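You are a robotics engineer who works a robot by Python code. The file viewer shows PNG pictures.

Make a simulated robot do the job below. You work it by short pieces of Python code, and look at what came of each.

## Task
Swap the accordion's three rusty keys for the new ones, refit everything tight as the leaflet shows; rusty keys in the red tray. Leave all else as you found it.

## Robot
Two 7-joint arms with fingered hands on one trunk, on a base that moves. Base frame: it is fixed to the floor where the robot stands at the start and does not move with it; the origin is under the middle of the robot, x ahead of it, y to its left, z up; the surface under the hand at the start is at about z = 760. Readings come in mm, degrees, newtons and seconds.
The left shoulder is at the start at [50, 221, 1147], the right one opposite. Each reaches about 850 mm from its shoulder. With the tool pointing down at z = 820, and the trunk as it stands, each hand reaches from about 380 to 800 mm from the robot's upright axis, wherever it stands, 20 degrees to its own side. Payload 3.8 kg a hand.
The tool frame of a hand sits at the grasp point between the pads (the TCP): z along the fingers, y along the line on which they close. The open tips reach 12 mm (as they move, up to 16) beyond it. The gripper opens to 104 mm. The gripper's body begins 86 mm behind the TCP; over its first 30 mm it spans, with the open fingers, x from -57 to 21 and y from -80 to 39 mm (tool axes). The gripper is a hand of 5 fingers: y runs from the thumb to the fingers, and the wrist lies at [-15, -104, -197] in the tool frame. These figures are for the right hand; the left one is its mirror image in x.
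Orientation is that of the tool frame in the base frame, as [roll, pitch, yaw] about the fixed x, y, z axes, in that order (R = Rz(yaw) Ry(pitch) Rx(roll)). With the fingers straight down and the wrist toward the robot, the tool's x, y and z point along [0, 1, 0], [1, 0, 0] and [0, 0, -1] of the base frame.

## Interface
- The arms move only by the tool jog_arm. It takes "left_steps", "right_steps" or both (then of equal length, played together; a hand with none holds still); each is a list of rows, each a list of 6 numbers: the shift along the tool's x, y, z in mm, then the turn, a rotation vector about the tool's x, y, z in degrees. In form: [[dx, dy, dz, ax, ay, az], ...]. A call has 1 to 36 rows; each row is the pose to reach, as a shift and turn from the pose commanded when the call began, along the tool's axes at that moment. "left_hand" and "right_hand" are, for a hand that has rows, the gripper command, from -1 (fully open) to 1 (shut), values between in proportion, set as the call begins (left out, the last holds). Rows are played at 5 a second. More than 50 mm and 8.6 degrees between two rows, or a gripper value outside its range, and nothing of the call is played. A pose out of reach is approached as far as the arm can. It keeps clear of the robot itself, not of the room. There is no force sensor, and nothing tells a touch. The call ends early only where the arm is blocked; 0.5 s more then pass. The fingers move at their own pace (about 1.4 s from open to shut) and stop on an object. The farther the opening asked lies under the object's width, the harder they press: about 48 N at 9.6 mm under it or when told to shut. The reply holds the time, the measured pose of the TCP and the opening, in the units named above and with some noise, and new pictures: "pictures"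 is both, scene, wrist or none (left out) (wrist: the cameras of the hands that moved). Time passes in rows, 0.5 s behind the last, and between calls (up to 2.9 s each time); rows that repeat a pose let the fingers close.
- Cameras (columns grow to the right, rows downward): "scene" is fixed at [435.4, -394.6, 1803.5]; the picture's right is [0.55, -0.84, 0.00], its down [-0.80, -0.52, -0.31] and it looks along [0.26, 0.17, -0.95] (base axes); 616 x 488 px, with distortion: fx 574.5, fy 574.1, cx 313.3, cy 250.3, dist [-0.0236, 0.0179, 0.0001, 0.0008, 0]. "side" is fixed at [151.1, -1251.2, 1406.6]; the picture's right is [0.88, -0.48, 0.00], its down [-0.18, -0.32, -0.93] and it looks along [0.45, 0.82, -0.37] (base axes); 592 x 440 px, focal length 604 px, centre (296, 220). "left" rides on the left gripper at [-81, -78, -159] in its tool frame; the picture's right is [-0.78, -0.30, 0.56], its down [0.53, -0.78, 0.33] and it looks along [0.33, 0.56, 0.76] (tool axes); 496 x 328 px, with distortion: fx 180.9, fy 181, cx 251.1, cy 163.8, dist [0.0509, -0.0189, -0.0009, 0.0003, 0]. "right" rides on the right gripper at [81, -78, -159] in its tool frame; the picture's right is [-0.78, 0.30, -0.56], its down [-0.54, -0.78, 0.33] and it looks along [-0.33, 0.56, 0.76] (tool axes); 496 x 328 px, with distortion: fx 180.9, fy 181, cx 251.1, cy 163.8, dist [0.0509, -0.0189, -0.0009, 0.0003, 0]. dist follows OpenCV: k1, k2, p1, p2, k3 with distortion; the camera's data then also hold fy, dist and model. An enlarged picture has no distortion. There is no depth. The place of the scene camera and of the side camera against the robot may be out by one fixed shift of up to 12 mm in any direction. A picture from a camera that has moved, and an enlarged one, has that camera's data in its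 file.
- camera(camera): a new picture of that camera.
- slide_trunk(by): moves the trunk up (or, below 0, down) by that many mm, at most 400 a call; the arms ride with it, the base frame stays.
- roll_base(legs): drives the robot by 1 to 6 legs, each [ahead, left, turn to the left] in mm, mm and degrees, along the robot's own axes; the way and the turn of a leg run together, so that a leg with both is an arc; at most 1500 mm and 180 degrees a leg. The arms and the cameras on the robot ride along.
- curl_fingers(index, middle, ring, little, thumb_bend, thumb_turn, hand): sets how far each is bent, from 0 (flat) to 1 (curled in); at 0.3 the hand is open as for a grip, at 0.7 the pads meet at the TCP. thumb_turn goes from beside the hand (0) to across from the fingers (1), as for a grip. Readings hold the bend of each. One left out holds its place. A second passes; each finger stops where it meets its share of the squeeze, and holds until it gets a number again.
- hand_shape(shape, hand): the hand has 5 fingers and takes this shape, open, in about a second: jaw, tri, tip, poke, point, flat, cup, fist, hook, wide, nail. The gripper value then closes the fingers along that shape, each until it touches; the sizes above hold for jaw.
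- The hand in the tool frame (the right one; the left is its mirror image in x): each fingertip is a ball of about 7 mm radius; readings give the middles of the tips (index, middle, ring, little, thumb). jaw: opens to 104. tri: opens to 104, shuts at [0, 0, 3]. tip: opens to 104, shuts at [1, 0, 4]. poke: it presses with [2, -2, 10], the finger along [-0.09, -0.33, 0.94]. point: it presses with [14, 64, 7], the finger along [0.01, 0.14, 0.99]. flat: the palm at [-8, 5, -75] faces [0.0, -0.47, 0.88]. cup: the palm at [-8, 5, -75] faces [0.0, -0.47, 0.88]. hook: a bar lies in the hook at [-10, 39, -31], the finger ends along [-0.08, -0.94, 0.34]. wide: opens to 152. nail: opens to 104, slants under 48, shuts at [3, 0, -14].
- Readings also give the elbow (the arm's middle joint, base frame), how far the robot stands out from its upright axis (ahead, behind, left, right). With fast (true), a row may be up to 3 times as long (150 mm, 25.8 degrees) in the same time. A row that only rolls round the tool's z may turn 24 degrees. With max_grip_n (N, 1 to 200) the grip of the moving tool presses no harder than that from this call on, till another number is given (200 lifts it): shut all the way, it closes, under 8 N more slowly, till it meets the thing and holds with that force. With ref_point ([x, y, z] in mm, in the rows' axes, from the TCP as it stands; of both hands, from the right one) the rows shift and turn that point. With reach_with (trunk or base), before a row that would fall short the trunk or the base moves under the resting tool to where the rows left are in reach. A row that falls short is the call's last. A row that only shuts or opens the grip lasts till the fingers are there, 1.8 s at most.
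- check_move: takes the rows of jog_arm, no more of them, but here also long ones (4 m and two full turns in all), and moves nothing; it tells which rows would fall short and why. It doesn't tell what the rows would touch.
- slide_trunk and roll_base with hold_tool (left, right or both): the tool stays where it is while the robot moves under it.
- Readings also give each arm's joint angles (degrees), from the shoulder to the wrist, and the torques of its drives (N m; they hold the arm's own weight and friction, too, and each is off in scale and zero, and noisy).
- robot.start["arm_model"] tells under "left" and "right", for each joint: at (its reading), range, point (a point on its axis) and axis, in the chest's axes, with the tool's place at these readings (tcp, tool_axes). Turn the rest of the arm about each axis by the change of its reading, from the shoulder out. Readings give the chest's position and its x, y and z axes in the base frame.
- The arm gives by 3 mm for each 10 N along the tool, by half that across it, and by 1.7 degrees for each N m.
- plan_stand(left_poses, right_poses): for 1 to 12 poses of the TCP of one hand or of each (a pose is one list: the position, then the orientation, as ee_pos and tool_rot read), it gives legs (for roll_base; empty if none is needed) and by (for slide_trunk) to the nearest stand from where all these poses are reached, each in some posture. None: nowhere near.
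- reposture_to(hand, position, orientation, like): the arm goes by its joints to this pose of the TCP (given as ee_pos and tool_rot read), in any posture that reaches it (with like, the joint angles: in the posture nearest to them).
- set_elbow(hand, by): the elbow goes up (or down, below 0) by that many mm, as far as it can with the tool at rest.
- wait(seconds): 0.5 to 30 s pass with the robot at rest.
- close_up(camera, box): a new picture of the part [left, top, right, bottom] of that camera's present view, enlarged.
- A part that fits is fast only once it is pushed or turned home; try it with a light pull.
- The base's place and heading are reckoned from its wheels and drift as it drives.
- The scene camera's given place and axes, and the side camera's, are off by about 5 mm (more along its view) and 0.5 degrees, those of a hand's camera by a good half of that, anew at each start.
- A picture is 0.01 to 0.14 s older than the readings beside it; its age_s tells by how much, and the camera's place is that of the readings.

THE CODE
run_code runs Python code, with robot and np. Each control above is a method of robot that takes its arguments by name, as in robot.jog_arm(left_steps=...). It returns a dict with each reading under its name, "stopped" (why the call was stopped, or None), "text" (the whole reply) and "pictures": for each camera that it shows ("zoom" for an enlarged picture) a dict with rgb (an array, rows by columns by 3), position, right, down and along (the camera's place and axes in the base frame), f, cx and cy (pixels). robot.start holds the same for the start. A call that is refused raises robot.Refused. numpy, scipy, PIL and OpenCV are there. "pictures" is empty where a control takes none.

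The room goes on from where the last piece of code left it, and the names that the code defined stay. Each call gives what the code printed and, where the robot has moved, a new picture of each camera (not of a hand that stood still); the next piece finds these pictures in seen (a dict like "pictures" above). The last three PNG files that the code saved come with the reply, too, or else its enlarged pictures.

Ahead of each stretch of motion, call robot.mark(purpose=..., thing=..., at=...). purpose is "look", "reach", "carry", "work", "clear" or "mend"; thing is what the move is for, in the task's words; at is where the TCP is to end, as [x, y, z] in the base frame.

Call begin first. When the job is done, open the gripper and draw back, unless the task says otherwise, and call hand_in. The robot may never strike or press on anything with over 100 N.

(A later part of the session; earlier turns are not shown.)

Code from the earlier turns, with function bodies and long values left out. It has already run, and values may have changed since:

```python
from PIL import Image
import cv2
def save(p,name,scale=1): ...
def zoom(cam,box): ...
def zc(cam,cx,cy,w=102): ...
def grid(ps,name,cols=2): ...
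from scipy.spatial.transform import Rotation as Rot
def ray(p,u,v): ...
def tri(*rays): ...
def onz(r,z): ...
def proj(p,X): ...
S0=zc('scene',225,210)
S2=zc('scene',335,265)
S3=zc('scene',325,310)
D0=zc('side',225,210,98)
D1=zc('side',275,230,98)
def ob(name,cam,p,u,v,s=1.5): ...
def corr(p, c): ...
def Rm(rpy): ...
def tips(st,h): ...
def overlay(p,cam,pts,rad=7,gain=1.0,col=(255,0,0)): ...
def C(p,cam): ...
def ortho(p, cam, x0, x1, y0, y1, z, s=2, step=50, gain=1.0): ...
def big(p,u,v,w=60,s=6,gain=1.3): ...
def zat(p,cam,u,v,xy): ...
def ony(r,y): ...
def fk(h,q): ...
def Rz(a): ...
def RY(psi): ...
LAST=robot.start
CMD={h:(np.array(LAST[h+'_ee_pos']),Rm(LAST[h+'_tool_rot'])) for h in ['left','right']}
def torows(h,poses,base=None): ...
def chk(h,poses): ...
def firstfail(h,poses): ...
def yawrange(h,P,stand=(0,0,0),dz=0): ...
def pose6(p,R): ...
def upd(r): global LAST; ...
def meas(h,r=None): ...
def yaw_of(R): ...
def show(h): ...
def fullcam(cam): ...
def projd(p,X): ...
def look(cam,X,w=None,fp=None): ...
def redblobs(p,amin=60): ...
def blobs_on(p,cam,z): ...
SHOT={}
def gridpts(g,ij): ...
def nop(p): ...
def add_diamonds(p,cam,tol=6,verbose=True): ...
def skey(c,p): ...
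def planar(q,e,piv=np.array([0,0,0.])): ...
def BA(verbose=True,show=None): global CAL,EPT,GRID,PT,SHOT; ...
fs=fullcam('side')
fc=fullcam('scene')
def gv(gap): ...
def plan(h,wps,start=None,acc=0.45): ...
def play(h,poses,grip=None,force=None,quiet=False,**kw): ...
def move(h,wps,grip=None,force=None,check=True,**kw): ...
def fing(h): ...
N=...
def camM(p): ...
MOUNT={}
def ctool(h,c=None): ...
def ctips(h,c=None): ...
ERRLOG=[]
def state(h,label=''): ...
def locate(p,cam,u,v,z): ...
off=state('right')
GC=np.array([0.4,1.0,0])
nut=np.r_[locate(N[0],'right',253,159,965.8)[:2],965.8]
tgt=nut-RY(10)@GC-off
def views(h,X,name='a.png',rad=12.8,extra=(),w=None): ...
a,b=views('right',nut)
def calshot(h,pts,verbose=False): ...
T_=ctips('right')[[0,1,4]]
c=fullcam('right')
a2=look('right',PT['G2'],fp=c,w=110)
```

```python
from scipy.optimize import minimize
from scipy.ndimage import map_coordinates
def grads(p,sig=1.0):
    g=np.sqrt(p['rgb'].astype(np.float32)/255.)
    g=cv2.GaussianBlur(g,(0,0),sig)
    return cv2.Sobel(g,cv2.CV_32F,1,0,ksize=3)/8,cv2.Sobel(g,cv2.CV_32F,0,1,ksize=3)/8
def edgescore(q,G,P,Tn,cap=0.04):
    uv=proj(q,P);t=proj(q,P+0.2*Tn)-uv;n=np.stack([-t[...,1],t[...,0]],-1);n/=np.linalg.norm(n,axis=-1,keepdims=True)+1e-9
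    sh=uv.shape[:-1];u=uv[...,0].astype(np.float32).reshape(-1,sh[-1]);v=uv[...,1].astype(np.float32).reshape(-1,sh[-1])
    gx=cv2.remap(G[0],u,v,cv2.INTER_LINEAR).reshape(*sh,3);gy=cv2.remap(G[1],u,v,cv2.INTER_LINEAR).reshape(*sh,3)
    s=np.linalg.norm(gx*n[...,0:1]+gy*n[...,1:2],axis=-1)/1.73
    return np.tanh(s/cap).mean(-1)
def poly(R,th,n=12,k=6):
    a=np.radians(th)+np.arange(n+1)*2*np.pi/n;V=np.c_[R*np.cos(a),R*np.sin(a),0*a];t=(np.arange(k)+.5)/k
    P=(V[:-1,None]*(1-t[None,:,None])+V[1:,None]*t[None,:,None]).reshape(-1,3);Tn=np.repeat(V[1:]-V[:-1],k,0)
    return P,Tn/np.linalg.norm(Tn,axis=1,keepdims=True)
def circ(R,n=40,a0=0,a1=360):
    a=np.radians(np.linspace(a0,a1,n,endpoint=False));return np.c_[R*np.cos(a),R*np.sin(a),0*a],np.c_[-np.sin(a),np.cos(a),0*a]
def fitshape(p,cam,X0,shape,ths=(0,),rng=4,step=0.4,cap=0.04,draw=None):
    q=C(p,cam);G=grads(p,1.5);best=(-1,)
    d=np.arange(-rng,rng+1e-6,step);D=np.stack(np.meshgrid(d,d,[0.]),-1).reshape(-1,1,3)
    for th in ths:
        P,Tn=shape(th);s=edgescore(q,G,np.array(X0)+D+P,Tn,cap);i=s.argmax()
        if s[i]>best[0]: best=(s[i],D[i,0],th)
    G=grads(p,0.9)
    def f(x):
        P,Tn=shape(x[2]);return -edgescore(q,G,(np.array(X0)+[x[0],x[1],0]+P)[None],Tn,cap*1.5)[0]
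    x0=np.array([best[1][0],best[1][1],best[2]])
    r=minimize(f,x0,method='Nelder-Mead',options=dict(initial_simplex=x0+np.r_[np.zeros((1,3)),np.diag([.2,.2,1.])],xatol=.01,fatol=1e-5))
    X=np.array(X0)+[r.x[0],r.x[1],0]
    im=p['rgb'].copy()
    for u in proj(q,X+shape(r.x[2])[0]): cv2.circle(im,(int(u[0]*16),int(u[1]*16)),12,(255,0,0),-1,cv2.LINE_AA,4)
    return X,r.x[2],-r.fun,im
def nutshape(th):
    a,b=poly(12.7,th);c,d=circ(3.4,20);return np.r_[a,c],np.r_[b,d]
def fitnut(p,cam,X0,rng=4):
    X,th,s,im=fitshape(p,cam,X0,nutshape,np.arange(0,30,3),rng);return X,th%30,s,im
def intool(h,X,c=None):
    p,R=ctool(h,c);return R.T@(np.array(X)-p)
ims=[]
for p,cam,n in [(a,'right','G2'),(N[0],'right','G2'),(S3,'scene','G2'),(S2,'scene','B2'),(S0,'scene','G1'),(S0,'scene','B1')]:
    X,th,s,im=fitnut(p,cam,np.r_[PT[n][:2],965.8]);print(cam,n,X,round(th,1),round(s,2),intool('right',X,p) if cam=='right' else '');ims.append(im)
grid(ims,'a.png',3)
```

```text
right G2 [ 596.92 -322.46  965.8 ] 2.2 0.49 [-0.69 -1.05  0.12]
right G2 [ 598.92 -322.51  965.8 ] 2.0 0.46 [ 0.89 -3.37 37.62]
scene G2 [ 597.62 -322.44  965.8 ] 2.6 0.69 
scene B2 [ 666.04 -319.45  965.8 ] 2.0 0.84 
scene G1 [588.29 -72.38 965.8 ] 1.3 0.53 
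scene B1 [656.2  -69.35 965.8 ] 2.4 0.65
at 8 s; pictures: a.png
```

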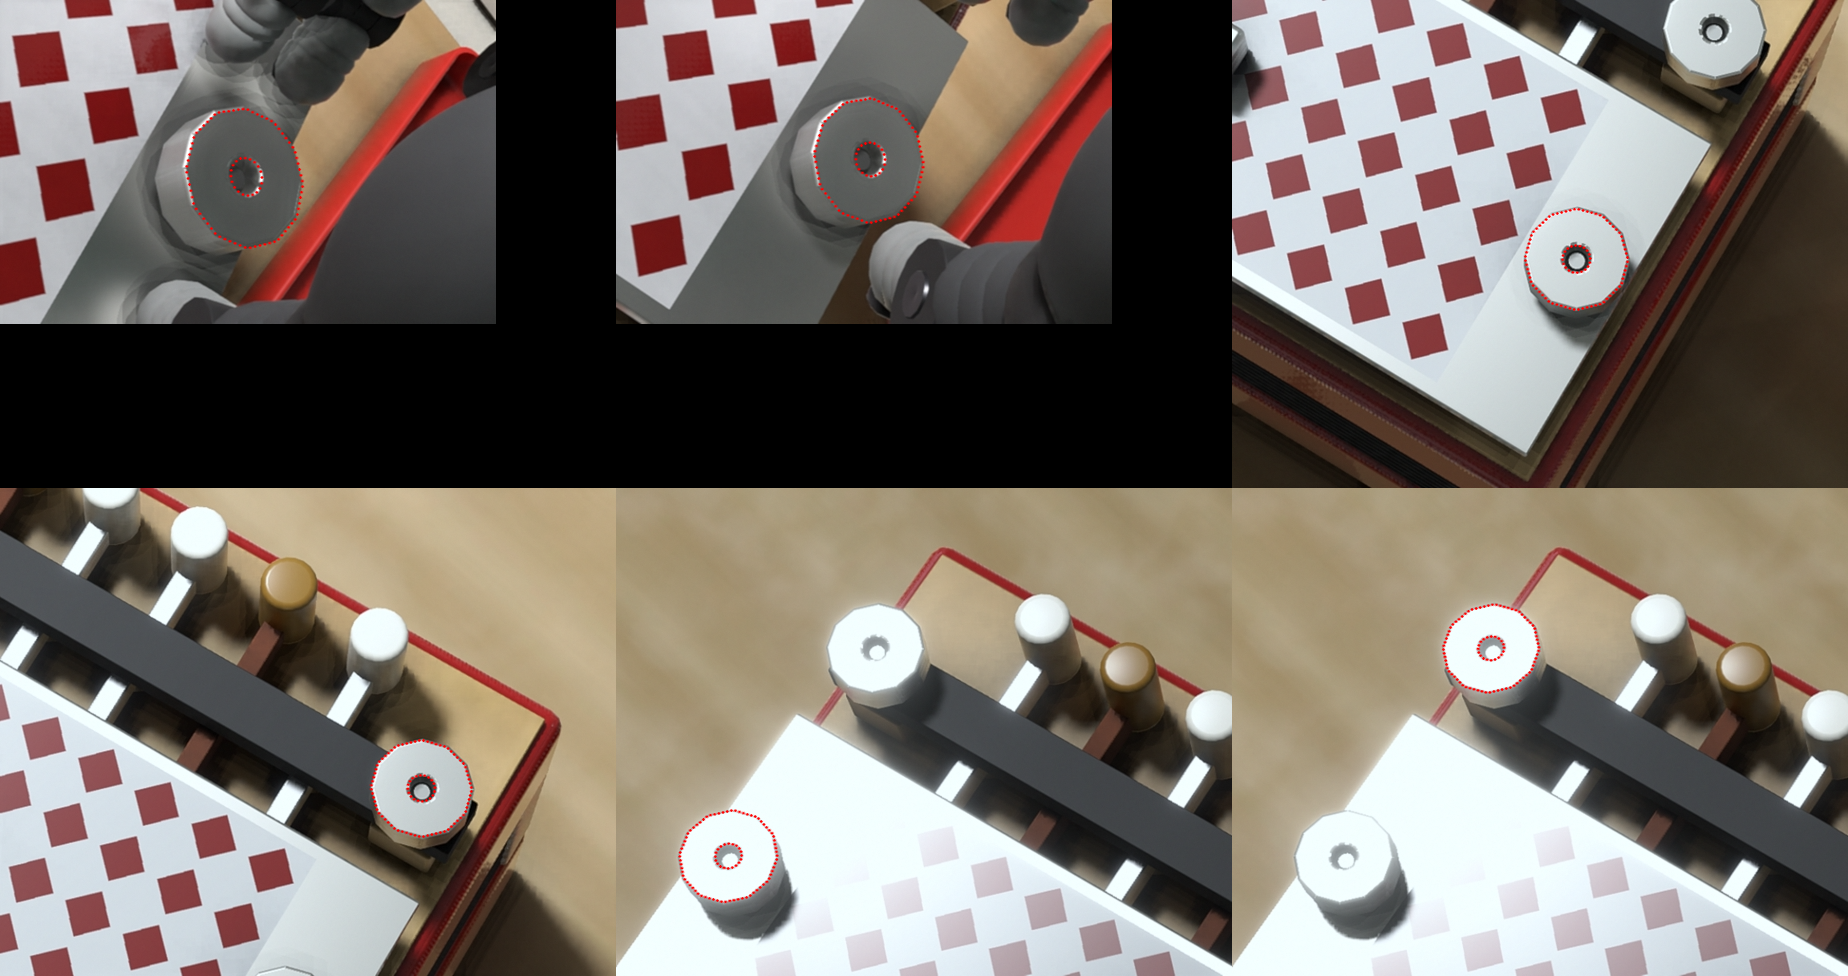

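```python
def seenut(h,X0,rng=4,w=None):
    c=fullcam(h);a=look(h,X0,fp=c,w=w);X,th,s,im=fitnut(a,h,X0,rng);t=intool(h,X,c)
    print('nut',X,'facet %.1f'%th,'score %.2f'%s,'in tool',t);return X,th,t,im
p,R=CMD['right'];p=p+R@np.array([-1.09,-2.05,0])
play('right',[(p,R)],quiet=True)
play('right',[(p,R)],grip=1.0,force=20);fing('right');state('right')
X,th,t,im0=seenut('right',np.r_[PT['G2'][:2],965.8])
axis=p+R@GC
robot.mark(purpose='work',thing='right grille nut',at=list(p))
def arc(axis,a0,a1,step=7.5,dz=0,gc=None):
    gc=GC if gc is None else gc
    n=int(np.ceil(abs(a1-a0)/step+0.99));w=np.ones(n)
    if n>2: w[0]=w[-1]=0.5
    s=np.cumsum(w)/w.sum()
    return [(axis+[0,0,dz*k]-RY(a0+(a1-a0)*k)@gc,RY(a0+(a1-a0)*k)) for k in s]
play('right',arc(axis,10,55));fing('right');state('right')
X,th,t,im1=seenut('right',np.r_[PT['G2'][:2],965.8])
b=look('side',PT['G2'],fp=fs)
grid([im0,im1,b],'a.png',3)
```

```text
right pos [ 595.3 -324.7  967. ] yaw 9.90 err [ 2.94 -2.13 -1.25] [-0.28 -0.15 -0.1 ] gap 16.0 stopped None t 10.1
right tri tips [[10.4, 15.4, 4.3], [-8.5, 15.5, 4.1], [-25.3, -7.1, -60.2], [-36.0, -9.0, -66.3], [0.3, -16.1, 3.3]] bend [0.63, 0.64, 0.98, 0.99, 0.64, 1.0] elbow [278.6, -563.7, 1042.1] q [17.0, 68.2, -1.7, 137.4, 58.9, -81.5, 35.2] tau [5.84, 8.11, 5.94, 2.36, -0.01, 0.53, 0.05]
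 cam-TCP [ 596.17 -324.29  965.84] yaw 9.98 | cam-cmd [ 3.81 -1.72 -2.41] [-0.3  -0.19 -0.02] | read-cmd [ 2.94 -2.13 -1.25] gap 16.0
nut [ 597.37 -323.29  965.8 ] facet 3.7 score 0.46 in tool [0.78 1.35 0.04]
right pos [ 596.7 -325.4  967. ] yaw 55.00 err [ 3.67 -2.35 -1.25] [ 0.16 -0.48  0.  ] gap 14.8 stopped None t 11.9
right tri tips [[7.5, 16.1, 5.3], [-9.0, 13.4, 4.6], [-24.8, -3.4, -66.2], [-37.1, -6.1, -71.1], [0.3, -16.1, 3.3]] bend [0.62, 0.65, 1.0, 1.0, 0.63, 1.0] elbow [287.5, -560.2, 1035.9] q [20.8, 66.0, -1.4, 122.6, 89.4, -78.0, -20.9] tau [6.88, 7.68, 5.56, 2.42, 0.8, 0.24, 0.12]
 cam-TCP [ 597.17 -324.22  965.32] yaw 55.13 | cam-cmd [ 4.14 -1.17 -2.93] [ 0.09 -0.47  0.12] | read-cmd [ 3.67 -2.35 -1.25] gap 14.8
nut [ 596.5  -323.15  965.8 ] facet 14.7 score 0.32 in tool [ 1.16  0.5  -0.48]
at 12 s; pictures: scene, right, side, a.png
```

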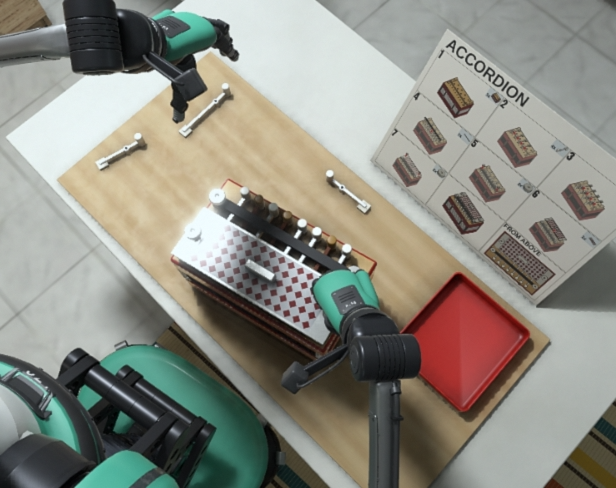

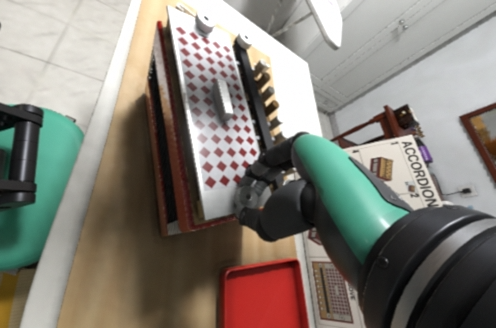

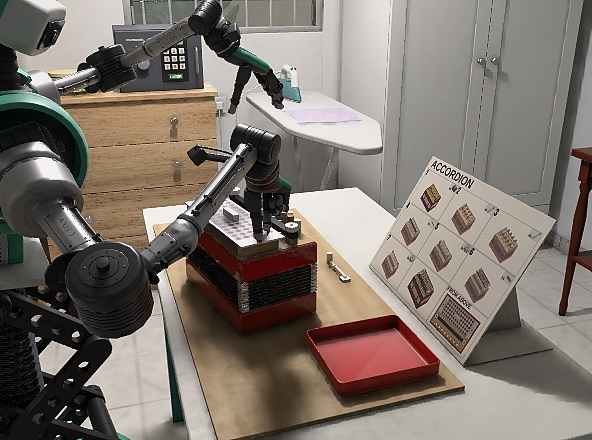

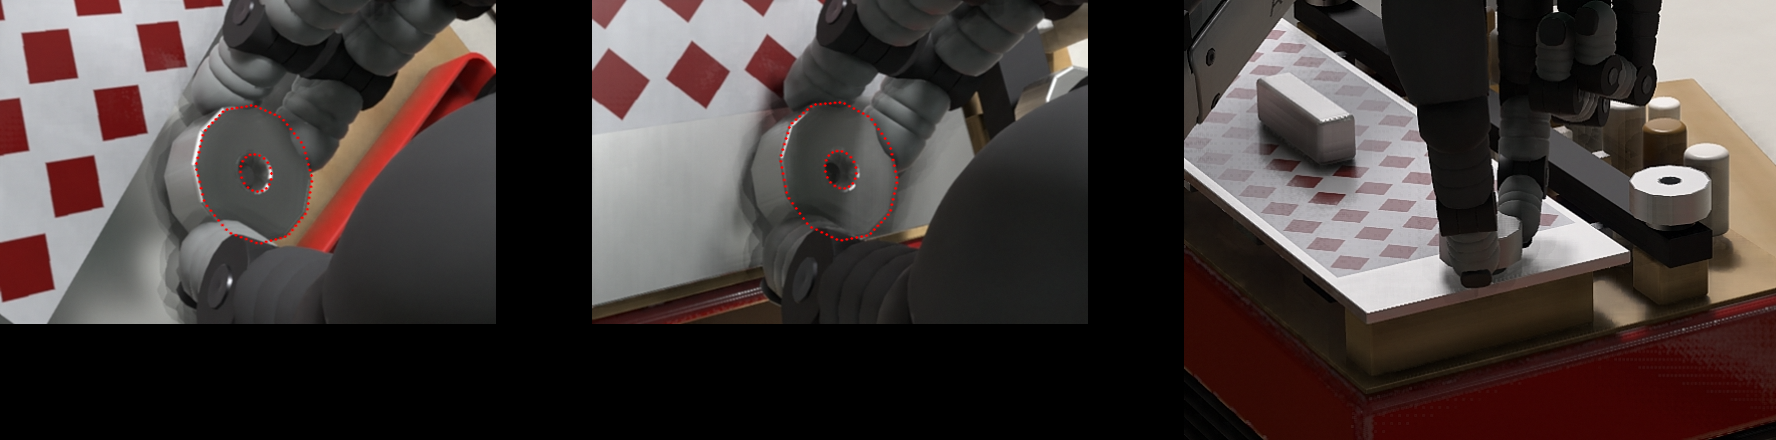

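```python
ps=arc(axis,55,160,dz=0.3);print(firstfail('right',ps))
play('right',ps);fing('right');state('right');axis=axis+[0,0,0.3]
X,th,t,im1=seenut('right',np.r_[PT['G2'][:2],966])
calshot('right',[[600,-285,952]],True)
b=look('side',PT['G2'],fp=fs);s=look('scene',PT['G2'],fp=fc)
grid([im1,overlay(b,'side',[PT['G2'],PT['B2']],rad=1,gain=1.5),overlay(s,'scene',[PT['G2'],PT['B2']],rad=1)],'a.png',3)
```

```text
(None, '')
right pos [ 597.  -321.7  967.1] yaw 160.00 err [ 2.64  0.27 -1.45] [0.1  0.28 0.  ] gap 14.4 stopped None t 15.3
right tri tips [[9.5, 15.2, 4.1], [-10.3, 13.1, 3.1], [-24.8, -3.4, -66.2], [-37.1, -6.1, -71.1], [-0.1, -17.2, 3.0]] bend [0.63, 0.66, 1.0, 1.0, 0.62, 1.0] elbow [431.2, -507.4, 1127.3] q [89.5, 53.0, -77.1, 89.2, 118.6, -115.6, -115.0] tau [12.54, 1.44, 6.32, 0.06, 0.47, -1.27, 0.13]
 cam-TCP [ 595.19 -321.17  966.62] yaw 159.99 | cam-cmd [ 0.83  0.8  -1.93] [ 0.16  0.32 -0.01] | read-cmd [ 2.64  0.27 -1.45] gap 14.4
nut [ 595.19 -322.    966.  ] facet 28.1 score 0.30 in tool [ 0.78 -0.29  0.62]
right 0 None None
at 15 s; pictures: scene, right, side, a.png
```

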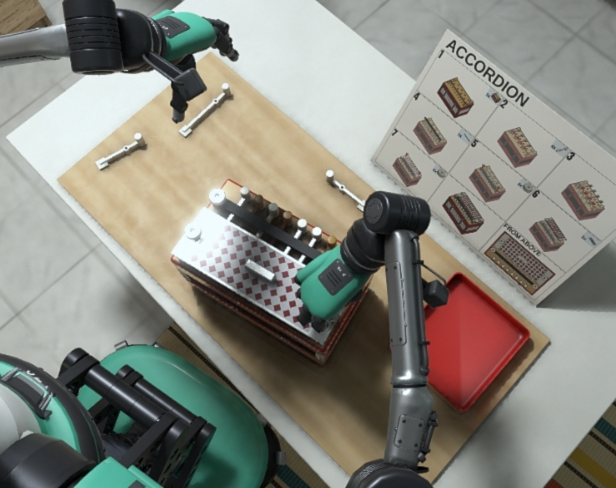

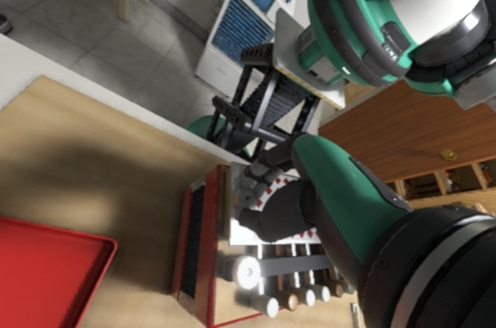

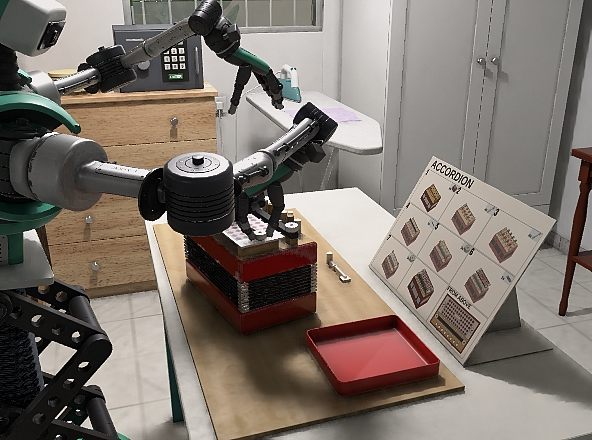

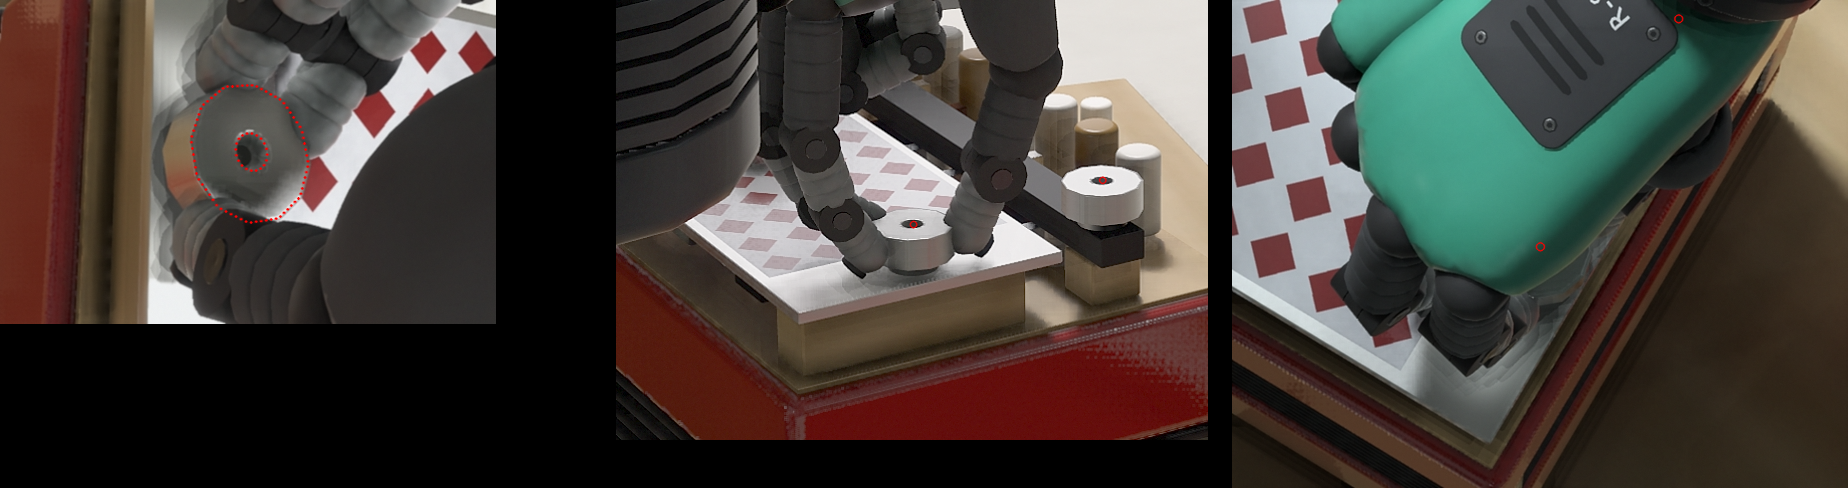

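```python
ps=arc(axis,160,-100,step=14);print(firstfail('right',ps))
play('right',[CMD['right']],grip=gv(42),quiet=True)
play('right',ps);fing('right');state('right')
X,th,t,im1=seenut('right',np.r_[PT['G2'][:2],966.2])
b=look('side',PT['G2'],fp=fs);s=look('scene',PT['G2'],fp=fc)
grid([im1,overlay(b,'side',[PT['G2'],PT['B2']],rad=1,gain=1.5),overlay(s,'scene',[PT['G2'],PT['B2']],rad=1)],'a.png',3)
```

```text
(14, 'row 14, 15, 16, 17, 18, 19, 20 (row 14: joint 6, 7 at its end (1 is at the shoulder); short by 1.0 mm and 107.0 degrees; another posture of the arm reaches the last pose; with reach_with the robot looks for a place from which the rows are in reach)')
right pos [ 594.1 -321.9  967.6] yaw -100.10 err [ 1.04 -0.95 -0.95] [-0.13 -0.18 -0.1 ] gap 40.8 stopped None t 21.5
right tri tips [[9.0, 27.8, 4.4], [-10.0, 28.4, 3.9], [-25.4, -7.0, -55.5], [-36.1, -7.4, -61.3], [-0.5, -28.8, 2.8]] bend [0.54, 0.54, 0.95, 0.96, 0.54, 1.0] elbow [440.4, -493.4, 1214.7] q [119.0, 47.7, -112.1, 114.6, 89.6, -114.4, 161.8] tau [11.06, -1.98, 6.09, -1.73, -0.35, -0.75, 0.03]
 cam-TCP [ 595.35 -323.92  967.89] yaw -100.11 | cam-cmd [ 2.29 -2.97 -0.66] [-0.3  -0.26 -0.11] | read-cmd [ 1.04 -0.95 -0.95] gap 40.8
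nut [ 595.87 -324.99  966.2 ] facet 27.9 score 0.45 in tool [0.69 0.96 1.7 ]
at 21 s; pictures: scene, right, side, a.png
```

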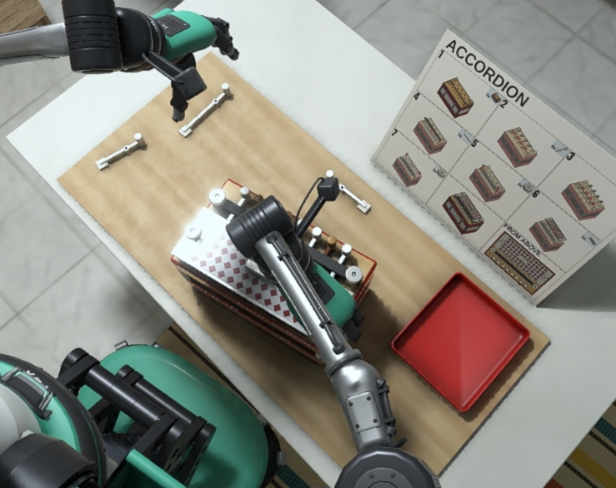

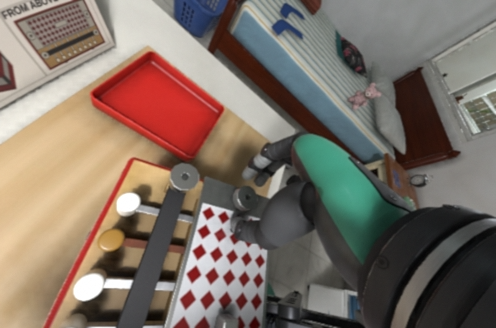

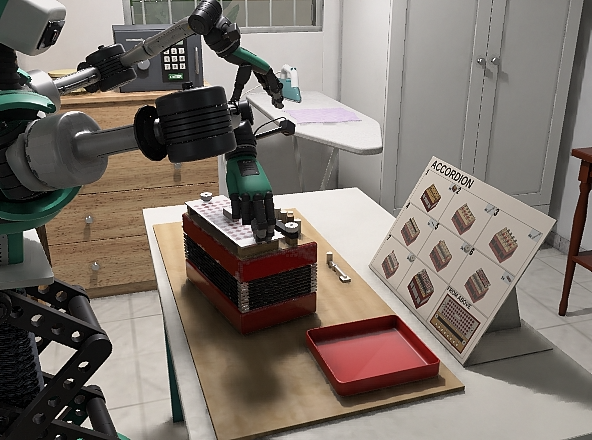

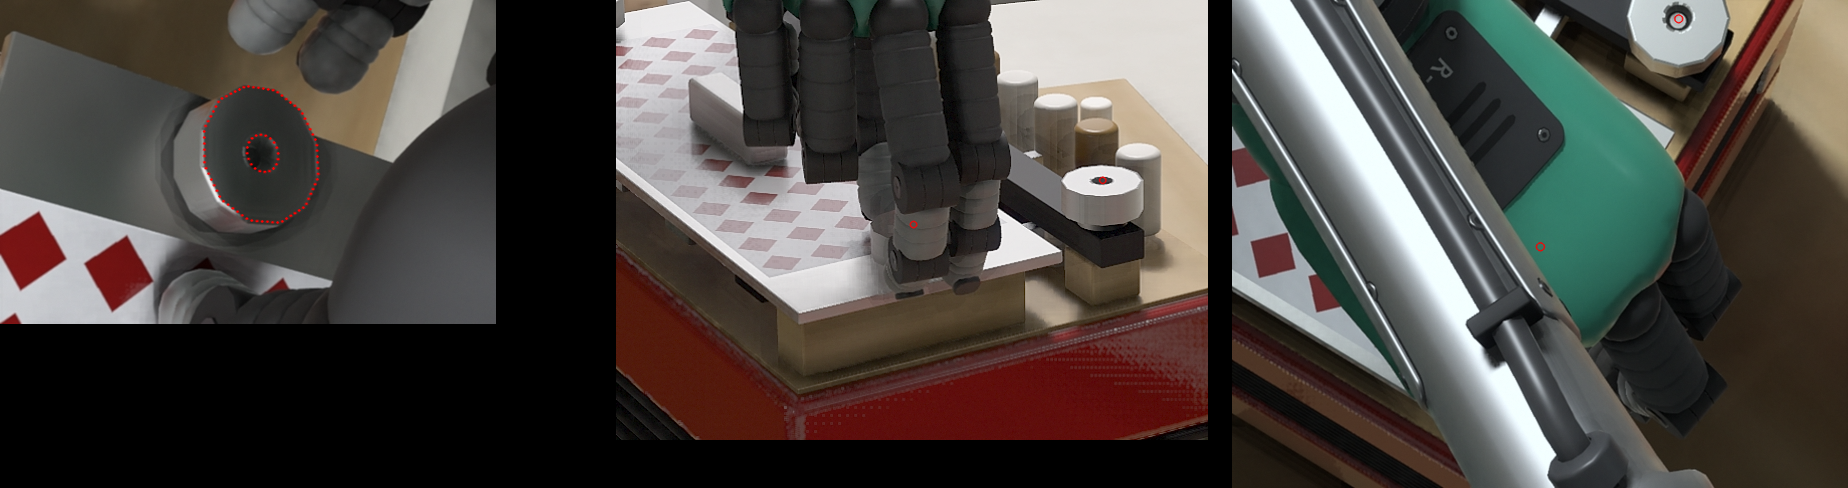

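```python
def torows(h,poses,base=None):
    p0,R_0=CMD[h] if base is None else base
    out=[];prev=np.zeros(3)
    for p,R in poses:
        rv=np.degrees(Rot.from_matrix(R_0.T@R).as_rotvec());n=np.linalg.norm(rv)
        if n>1e-6:
            alt=rv*(n-360)/n
            if np.linalg.norm(alt-prev)<np.linalg.norm(rv-prev): rv=alt
        prev=rv;out.append(list(map(float,np.r_[R_0.T@(np.array(p)-p0),rv])))
    return out
def cplay(h,ps,**kw):
    k,t=firstfail(h,ps[:36])
    if t: raise RuntimeError('short: '+t)
    return play(h,ps,**kw)
def sideh(X,z0):
    """height of a nut's top from its dark hole in the side view"""
    b=look('side',X,fp=fs);q=C(b,'side');u=proj(q,np.r_[X[:2],z0]);g=b['rgb'].astype(float).mean(2)
    x0,y0=int(u[0])-16,int(u[1])-16;w=g[y0:y0+26,x0:x0+33];thr=(np.median(w)+w.min())/2
    m=(w<thr).astype(np.uint8);n,lab,stt,cen=cv2.connectedComponentsWithStats(m)
    best=None
    for i in range(1,n):
        x,y,ww,hh,a_=stt[i]
        if 12<ww<28 and 4<=hh<12 and x>0 and x+ww<33: best=cen[i]+[x0,y0]
    if best is None: return None,b
    return zat(b,'side',best[0],best[1],X[:2]),b
axis=axis+[0,0,-1.3]
play('right',[(axis-RY(-100)@GC,RY(-100))],quiet=True)
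play('right',[CMD['right']],grip=1.0,force=20,quiet=True)
cplay('right',arc(axis,-100,150,step=7.6,dz=2.7));fing('right');state('right')
X,th,t,im1=seenut('right',np.r_[PT['G2'][:2],967])
zz,b=sideh(PT['G2'],967);print(zz,sideh(PT['B2'],966)[0])
grid([im1,overlay(b,'side',[PT['G2'],PT['B2']],rad=1,gain=1.5)],'a.png',2)
```

```text
right pos [ 596.3 -322.5  967.8] yaw 150.00 err [ 1.95 -0.34 -2.15] [0.5  0.06 0.  ] gap 15.9 stopped None t 31.1
right tri tips [[7.9, 15.5, 4.4], [-8.9, 14.1, 2.8], [-24.8, -4.4, -65.8], [-36.9, -5.9, -71.1], [0.2, -16.1, 3.7]] bend [0.64, 0.66, 1.0, 1.0, 0.63, 1.0] elbow [418.4, -512.7, 1204.6] q [118.8, 53.6, -117.2, 90.0, 135.7, -98.2, -118.1] tau [12.17, -2.45, 6.77, -1.39, 0.99, -1.72, 0.2]
 cam-TCP [ 595.05 -323.46  967.08] yaw 149.91 | cam-cmd [ 0.7  -1.31 -2.87] [ 0.43  0.15 -0.09] | read-cmd [ 1.95 -0.34 -2.15] gap 15.9
nut [ 593.8  -324.12  967.  ] facet 10.4 score 0.29 in tool [1.19 0.75 0.08]
[ 597.29 -322.25  966.66] [ 665.48 -319.86  966.29]
at 31 s; pictures: scene, right, side, a.png
```

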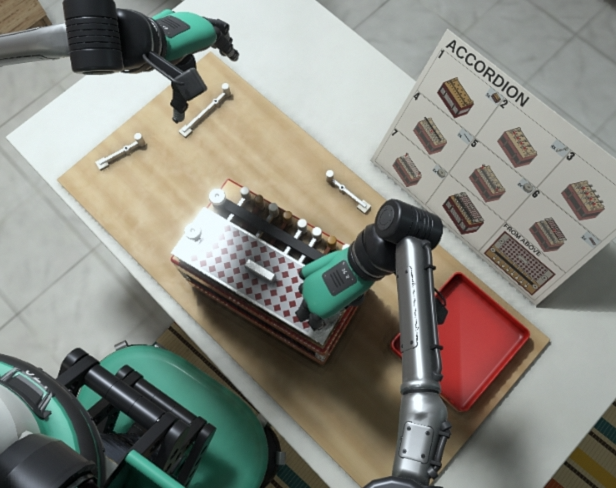

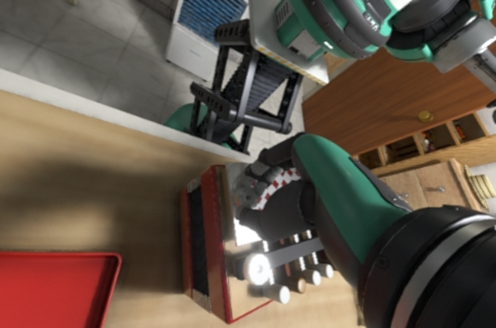

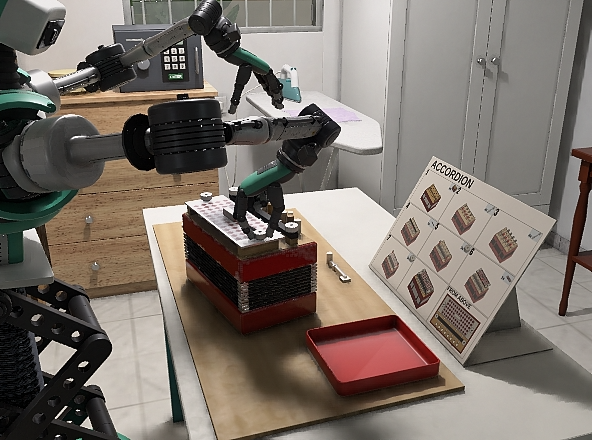

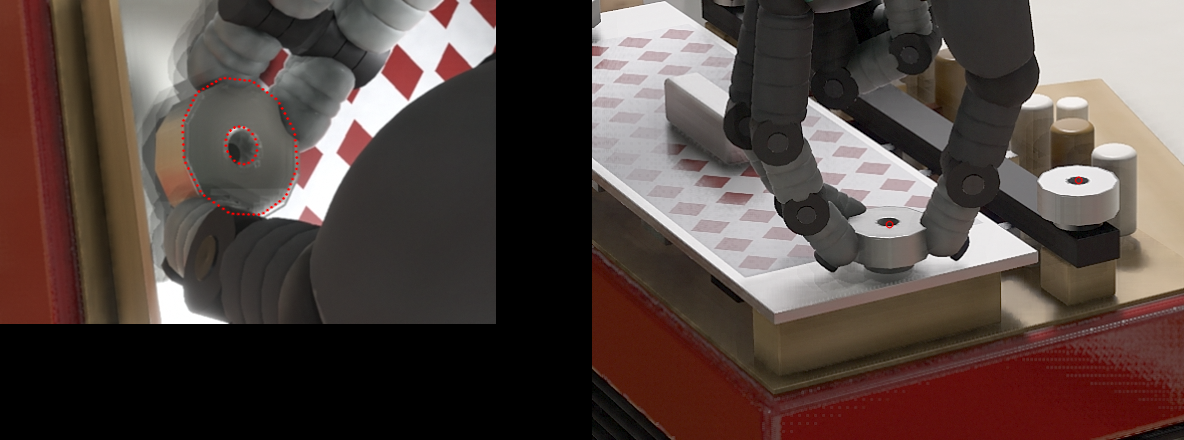

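```python
def holeh(b,X,z0):
    q=C(b,'side');u=proj(q,np.r_[X[:2],z0]);g=b['rgb'].astype(float).mean(2)
    x0,y0=int(u[0])-16,int(u[1])-16;w=g[y0:y0+26,x0:x0+33];thr=(np.median(w)+w.min())/2
    n,lab,stt,cen=cv2.connectedComponentsWithStats((w<thr).astype(np.uint8));best=None
    for i in range(1,n):
        x,y,ww,hh,a_=stt[i]
        if 12<ww<28 and 4<=hh<12 and x>0 and x+ww<33: best=cen[i]+[x0,y0]
    return None if best is None else zat(b,'side',best[0],best[1],X[:2])[2]
ZT={n:holeh(p,PT[n],966) for n,p in [('G2',D1),('B2',D1),('G1',D0),('B1',D0)]};print('tight heights',ZT)
turned={'G2':396.}
ax0=axis.copy()-[0,0,0.4]    # commanded axis for a tight nut
def unstroke(h,n,ax0,a0,a1,bias=2.5,force=20):
    cur=yaw_of(CMD[h][1]);rise=turned[n]/360
    ax=ax0+[0,0,rise];z=CMD[h][0][2]
    play(h,[CMD[h]],grip=gv(42),quiet=True)
    cplay(h,arc(np.r_[ax[:2],z],cur,a0,step=15,dz=ax[2]-z),quiet=True)
    X,th,t,im0=seenut(h,np.r_[PT[n][:2],965.8+rise])
    play(h,[CMD[h]],grip=1.0,force=force,quiet=True)
    cplay(h,arc(ax,a0,a1,step=7.6,dz=(a1-a0)/360+bias));turned[n]+=a1-a0
    b=look('side',PT[n],fp=fs);zz=holeh(b,PT[n],966+turned[n]/360)
    X,th,t,im1=seenut(h,np.r_[PT[n][:2],965.8+turned[n]/360])
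    print(n,'turned',turned[n],'rise',None if zz is None else round(zz-ZT[n],2),'expected',round(turned[n]/360,2))
    return (None if zz is None else zz-ZT[n]),im0,im1,b
ims=[]
for k in range(2):
    rise,im0,im1,b=unstroke('right','G2',ax0,-90,150);ims+=[im0,im1,b]
    if rise is None or abs(rise-turned['G2']/360)>0.6: break
grid(ims,'a.png',3)
```

```text
tight heights {'G2': np.float64(965.6079292002694), 'B2': np.float64(966.2936314404841), 'G1': np.float64(965.2559183768353), 'B1': np.float64(965.7303684052067)}
nut [ 596.21 -323.68  966.9 ] facet 6.8 score 0.50 in tool [ 0.44  0.48 -0.63]
right pos [ 596.4 -321.3  968.8] yaw 150.10 err [ 2.05  0.86 -2.32] [0.19 0.12 0.1 ] gap 14.6 stopped None t 45.5
nut [ 595.46 -322.36  967.57] facet 5.1 score 0.33 in tool [1.2  0.66 1.36]
G2 turned 636.0 rise 1.72 expected 1.77
nut [ 596.34 -323.52  967.57] facet 3.5 score 0.49 in tool [ 1.29  0.68 -0.18]
right pos [ 596.9 -319.7  968.6] yaw 150.20 err [ 2.55  2.46 -3.19] [ 0.38 -0.34  0.2 ] gap 14.9 stopped None t 59.9
nut [ 594.94 -325.1   968.23] facet 23.2 score 0.31 in tool [ 3.19 -0.18  0.31]
G2 turned 876.0 rise 2.37 expected 2.43
at 60 s; pictures: scene, side, a.png
```

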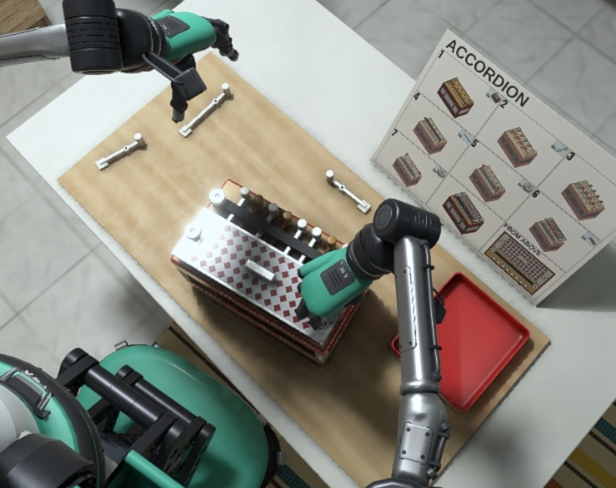

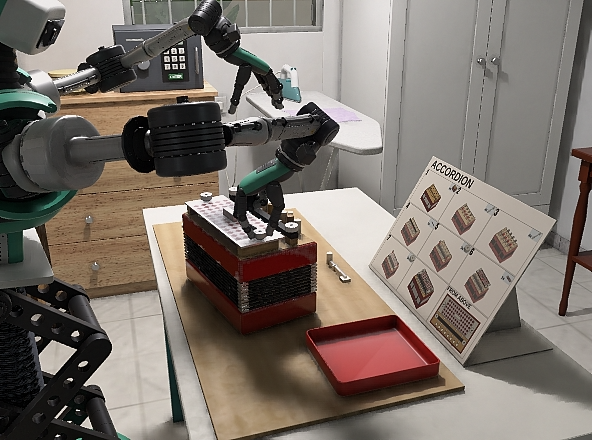

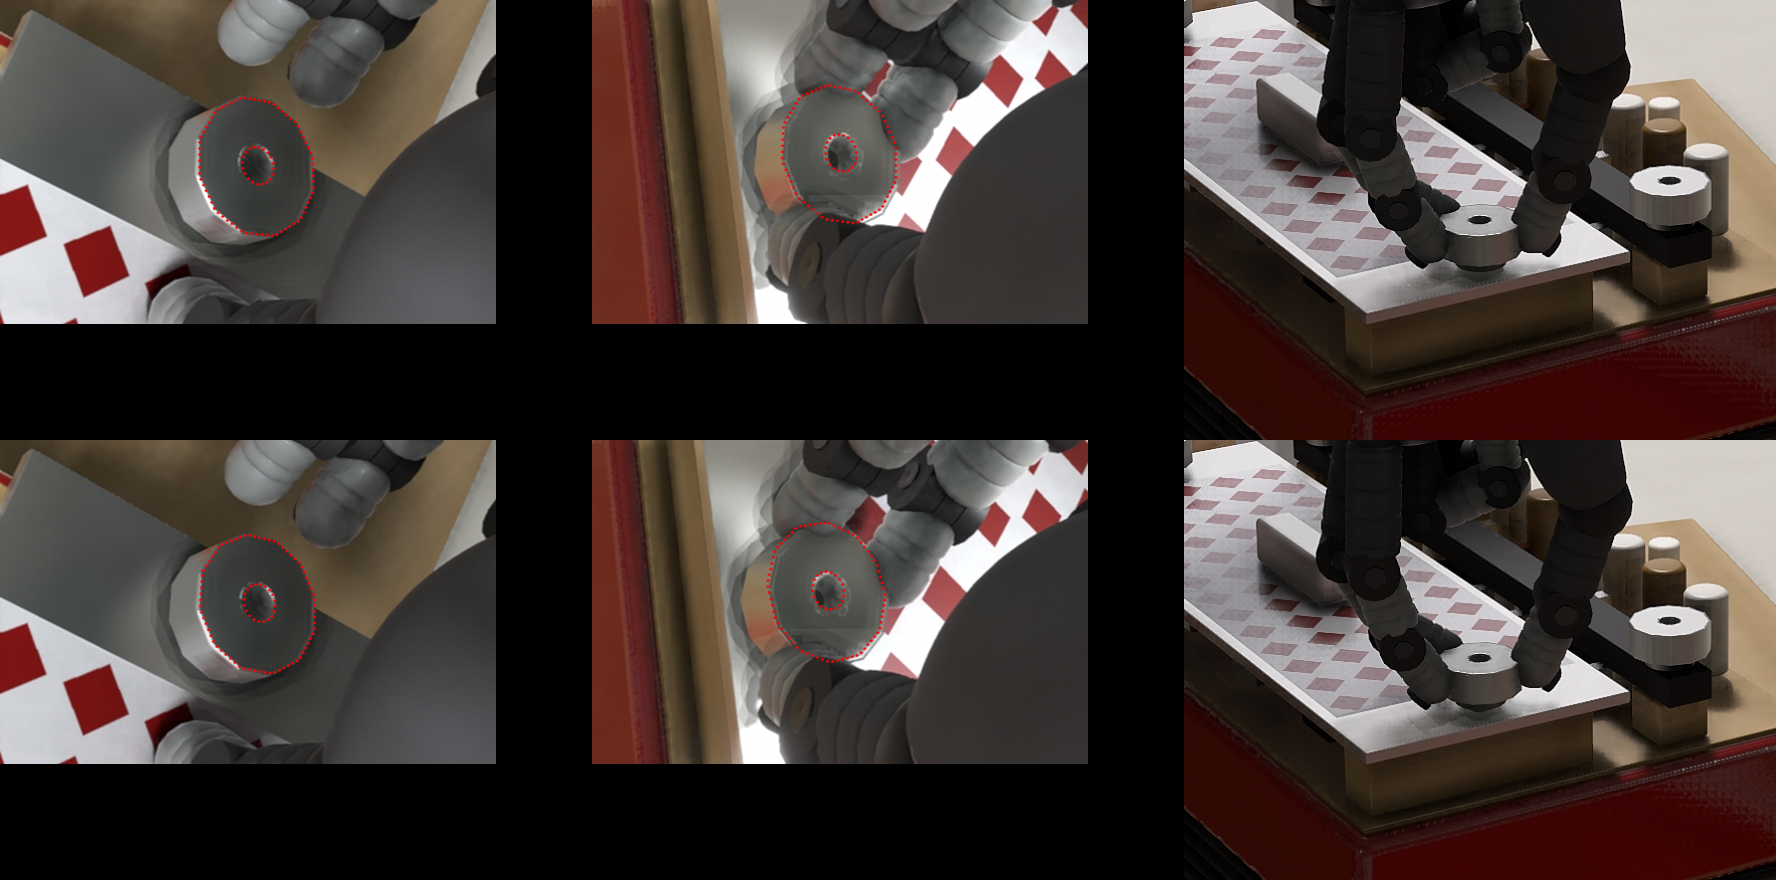

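```python
fing('right')
def unstroke(h,n,ax0,a0,a1,bias=2.8,force=20,first=False):
    cur=yaw_of(CMD[h][1]);rise=turned[n]/360
    ax=ax0+[0,0,rise];z=CMD[h][0][2]
    if not first:
        play(h,[CMD[h]],grip=gv(42),quiet=True)
        cplay(h,arc(np.r_[ax[:2],z],cur,a0,step=15,dz=ax[2]-z),quiet=True)
    X,th,t,im0=seenut(h,np.r_[PT[n][:2],965.8+rise])
    play(h,[CMD[h]],grip=1.0,force=force,quiet=True)
    ps=arc(ax,a0,a1,step=7.6,dz=(a1-a0)/360+0.3)
    for k,w in zip([-4,-3,-2,-1],[.3,.6,.9,1]): ps[k]=(ps[k][0]+[0,0,bias*w],ps[k][1])
    cplay(h,ps);turned[n]+=a1-a0
    b=look('side',PT[n],fp=fs);zz=holeh(b,PT[n],966+turned[n]/360)
    X,th,t,im1=seenut(h,np.r_[PT[n][:2],965.8+turned[n]/360])
    print(n,'turned',turned[n],'rise',None if zz is None else round(zz-ZT[n],2),'expected',round(turned[n]/360,2),LAST[h+'_fingertips'][:2],LAST[h+'_fingertips'][4])
    return (None if zz is None else zz-ZT[n]),im0,im1,b
ims=[]
for k in range(2):
    rise,im0,im1,b=unstroke('right','G2',ax0,-90,150);ims+=[im0,im1,b]
    if rise is None or abs(rise-turned['G2']/360+0.08)>0.4: break
grid(ims,'a.png',3)
```

```text
right tri tips [[11.0, 14.9, 4.4], [-10.3, 12.4, 3.0], [-24.1, -4.3, -65.4], [-37.0, -6.2, -70.0], [-0.3, -18.0, 2.1]] bend [0.64, 0.67, 1.0, 1.0, 0.62, 1.0] elbow [421.4, -515.8, 1204.1] q [117.4, 53.9, -115.0, 90.2, 134.8, -98.7, -117.3] tau [13.17, -0.71, 6.91, -3.0, -0.14, -1.52, 0.22]
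nut [ 595.91 -323.91  968.23] facet 23.3 score 0.50 in tool [0.1  0.16 0.33]
right pos [ 595.6 -322.8  969. ] yaw 150.10 err [ 1.25 -0.64 -4.05] [0.1  0.17 0.1 ] gap 13.2 stopped None t 74.3
nut [ 595.49 -324.09  968.9 ] facet 6.1 score 0.29 in tool [ 1.74  0.14 -0.77]
G2 turned 1116.0 rise 3.04 expected 3.1 [[9.0, 13.4, 3.9], [-9.9, 12.5, 3.9]] [0.6, -16.5, 2.9]
nut [ 596.55 -322.61  968.9 ] facet 29.3 score 0.51 in tool [ 1.27 -0.37 -1.9 ]
right pos [ 596.5 -321.8  971.1] yaw 150.00 err [ 2.15  0.36 -2.62] [0.05 0.09 0.  ] gap 15.3 stopped None t 88.8
nut [ 593.92 -323.65  969.57] facet 1.1 score 0.29 in tool [1.74 0.23 0.87]
G2 turned 1356.0 rise 3.71 expected 3.77 [[7.8, 16.7, 3.7], [-8.7, 12.9, 3.8]] [-1.2, -17.9, 2.4]
at 89 s; pictures: scene, side, a.png
```

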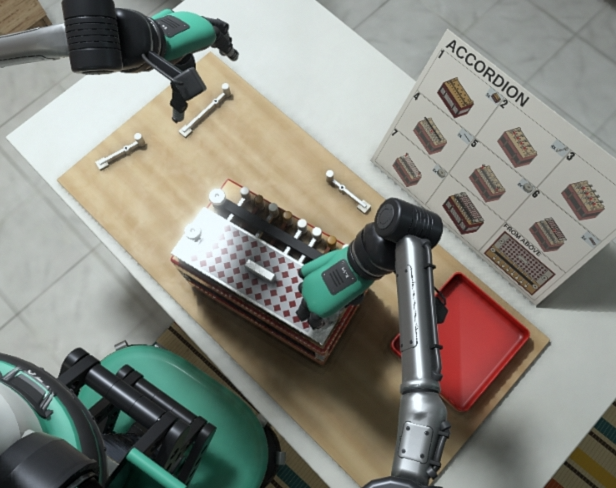

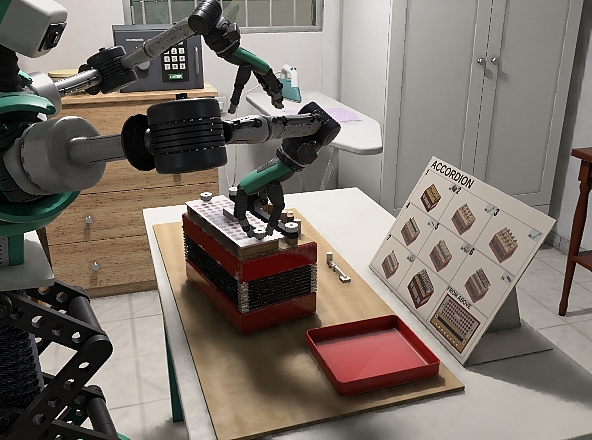

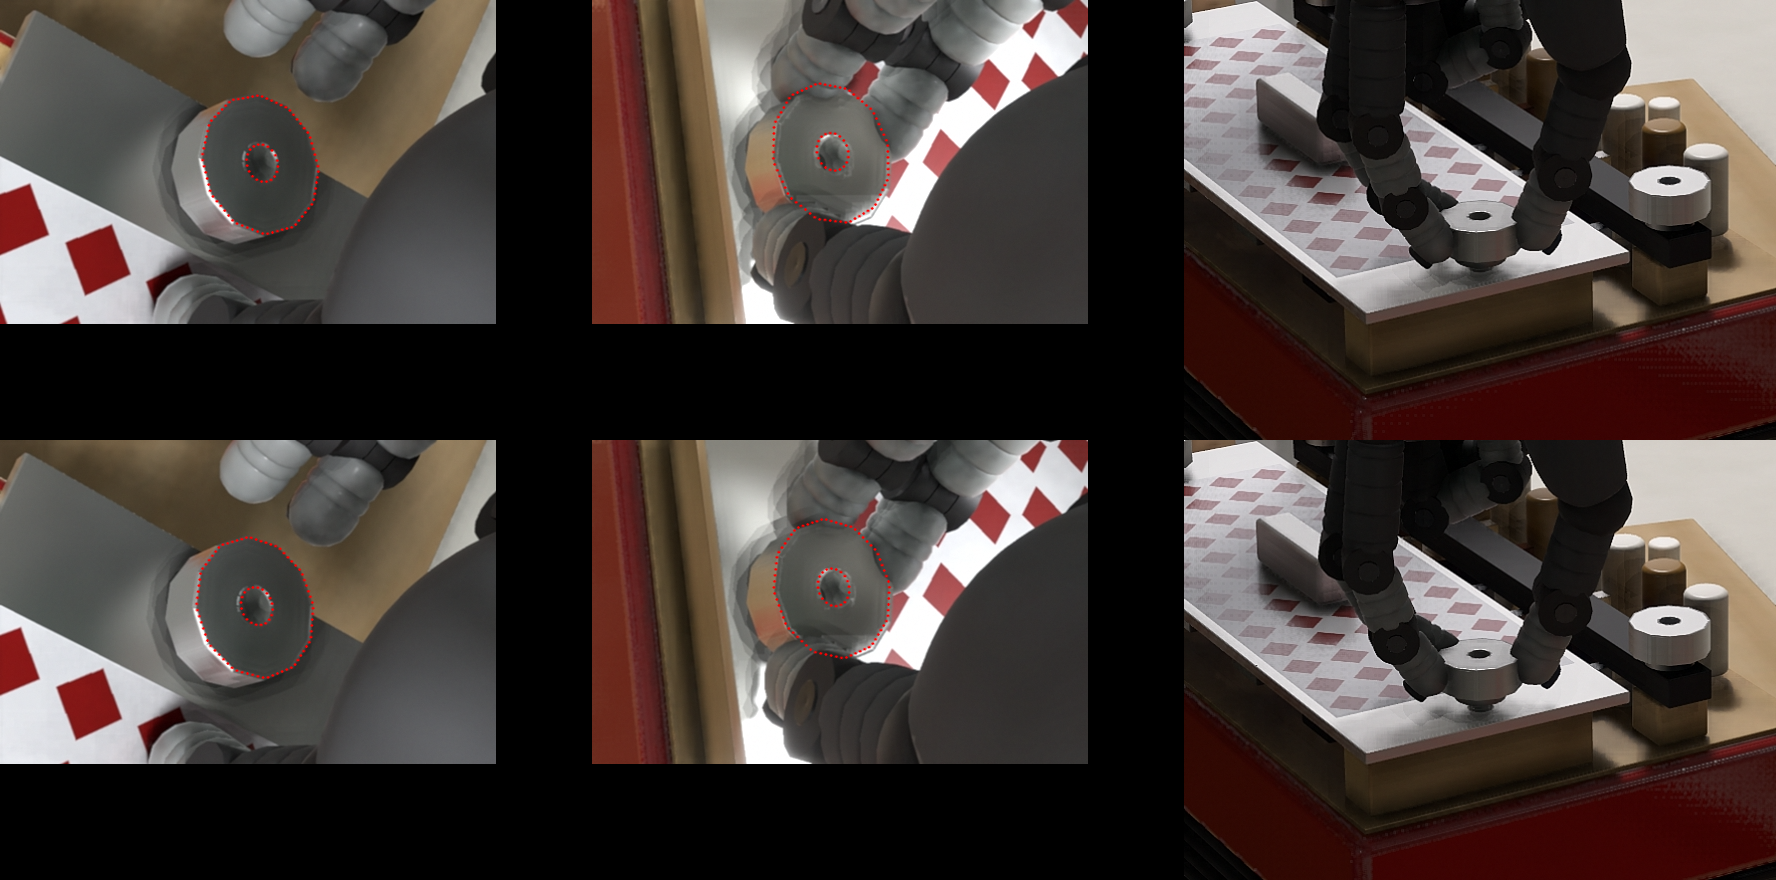

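```python
ims=[]
for k in range(4):
    rise,im0,im1,b=unstroke('right','G2',ax0,-90,150);ims+=[im0,im1,b]
    if rise is None or abs(rise-turned['G2']/360+0.08)>0.3: break
grid(ims[-6:],'a.png',3)
```

```text
nut [ 593.89 -323.4   969.57] facet 1.1 score 0.49 in tool [0.68 1.13 0.45]
right pos [ 596.9 -321.6  972.8] yaw 149.90 err [ 2.55  0.56 -1.59] [ 0.06  0.31 -0.1 ] gap 15.8 stopped None t 103.0
nut [ 592.9  -321.94  970.23] facet 19.1 score 0.28 in tool [1.52 1.89 1.54]
G2 turned 1596.0 rise 5.71 expected 4.43 [[8.0, 15.8, 4.0], [-9.7, 13.9, 2.2]] [-0.1, -16.1, 3.5]
at 103 s; pictures: scene, side, a.png
```

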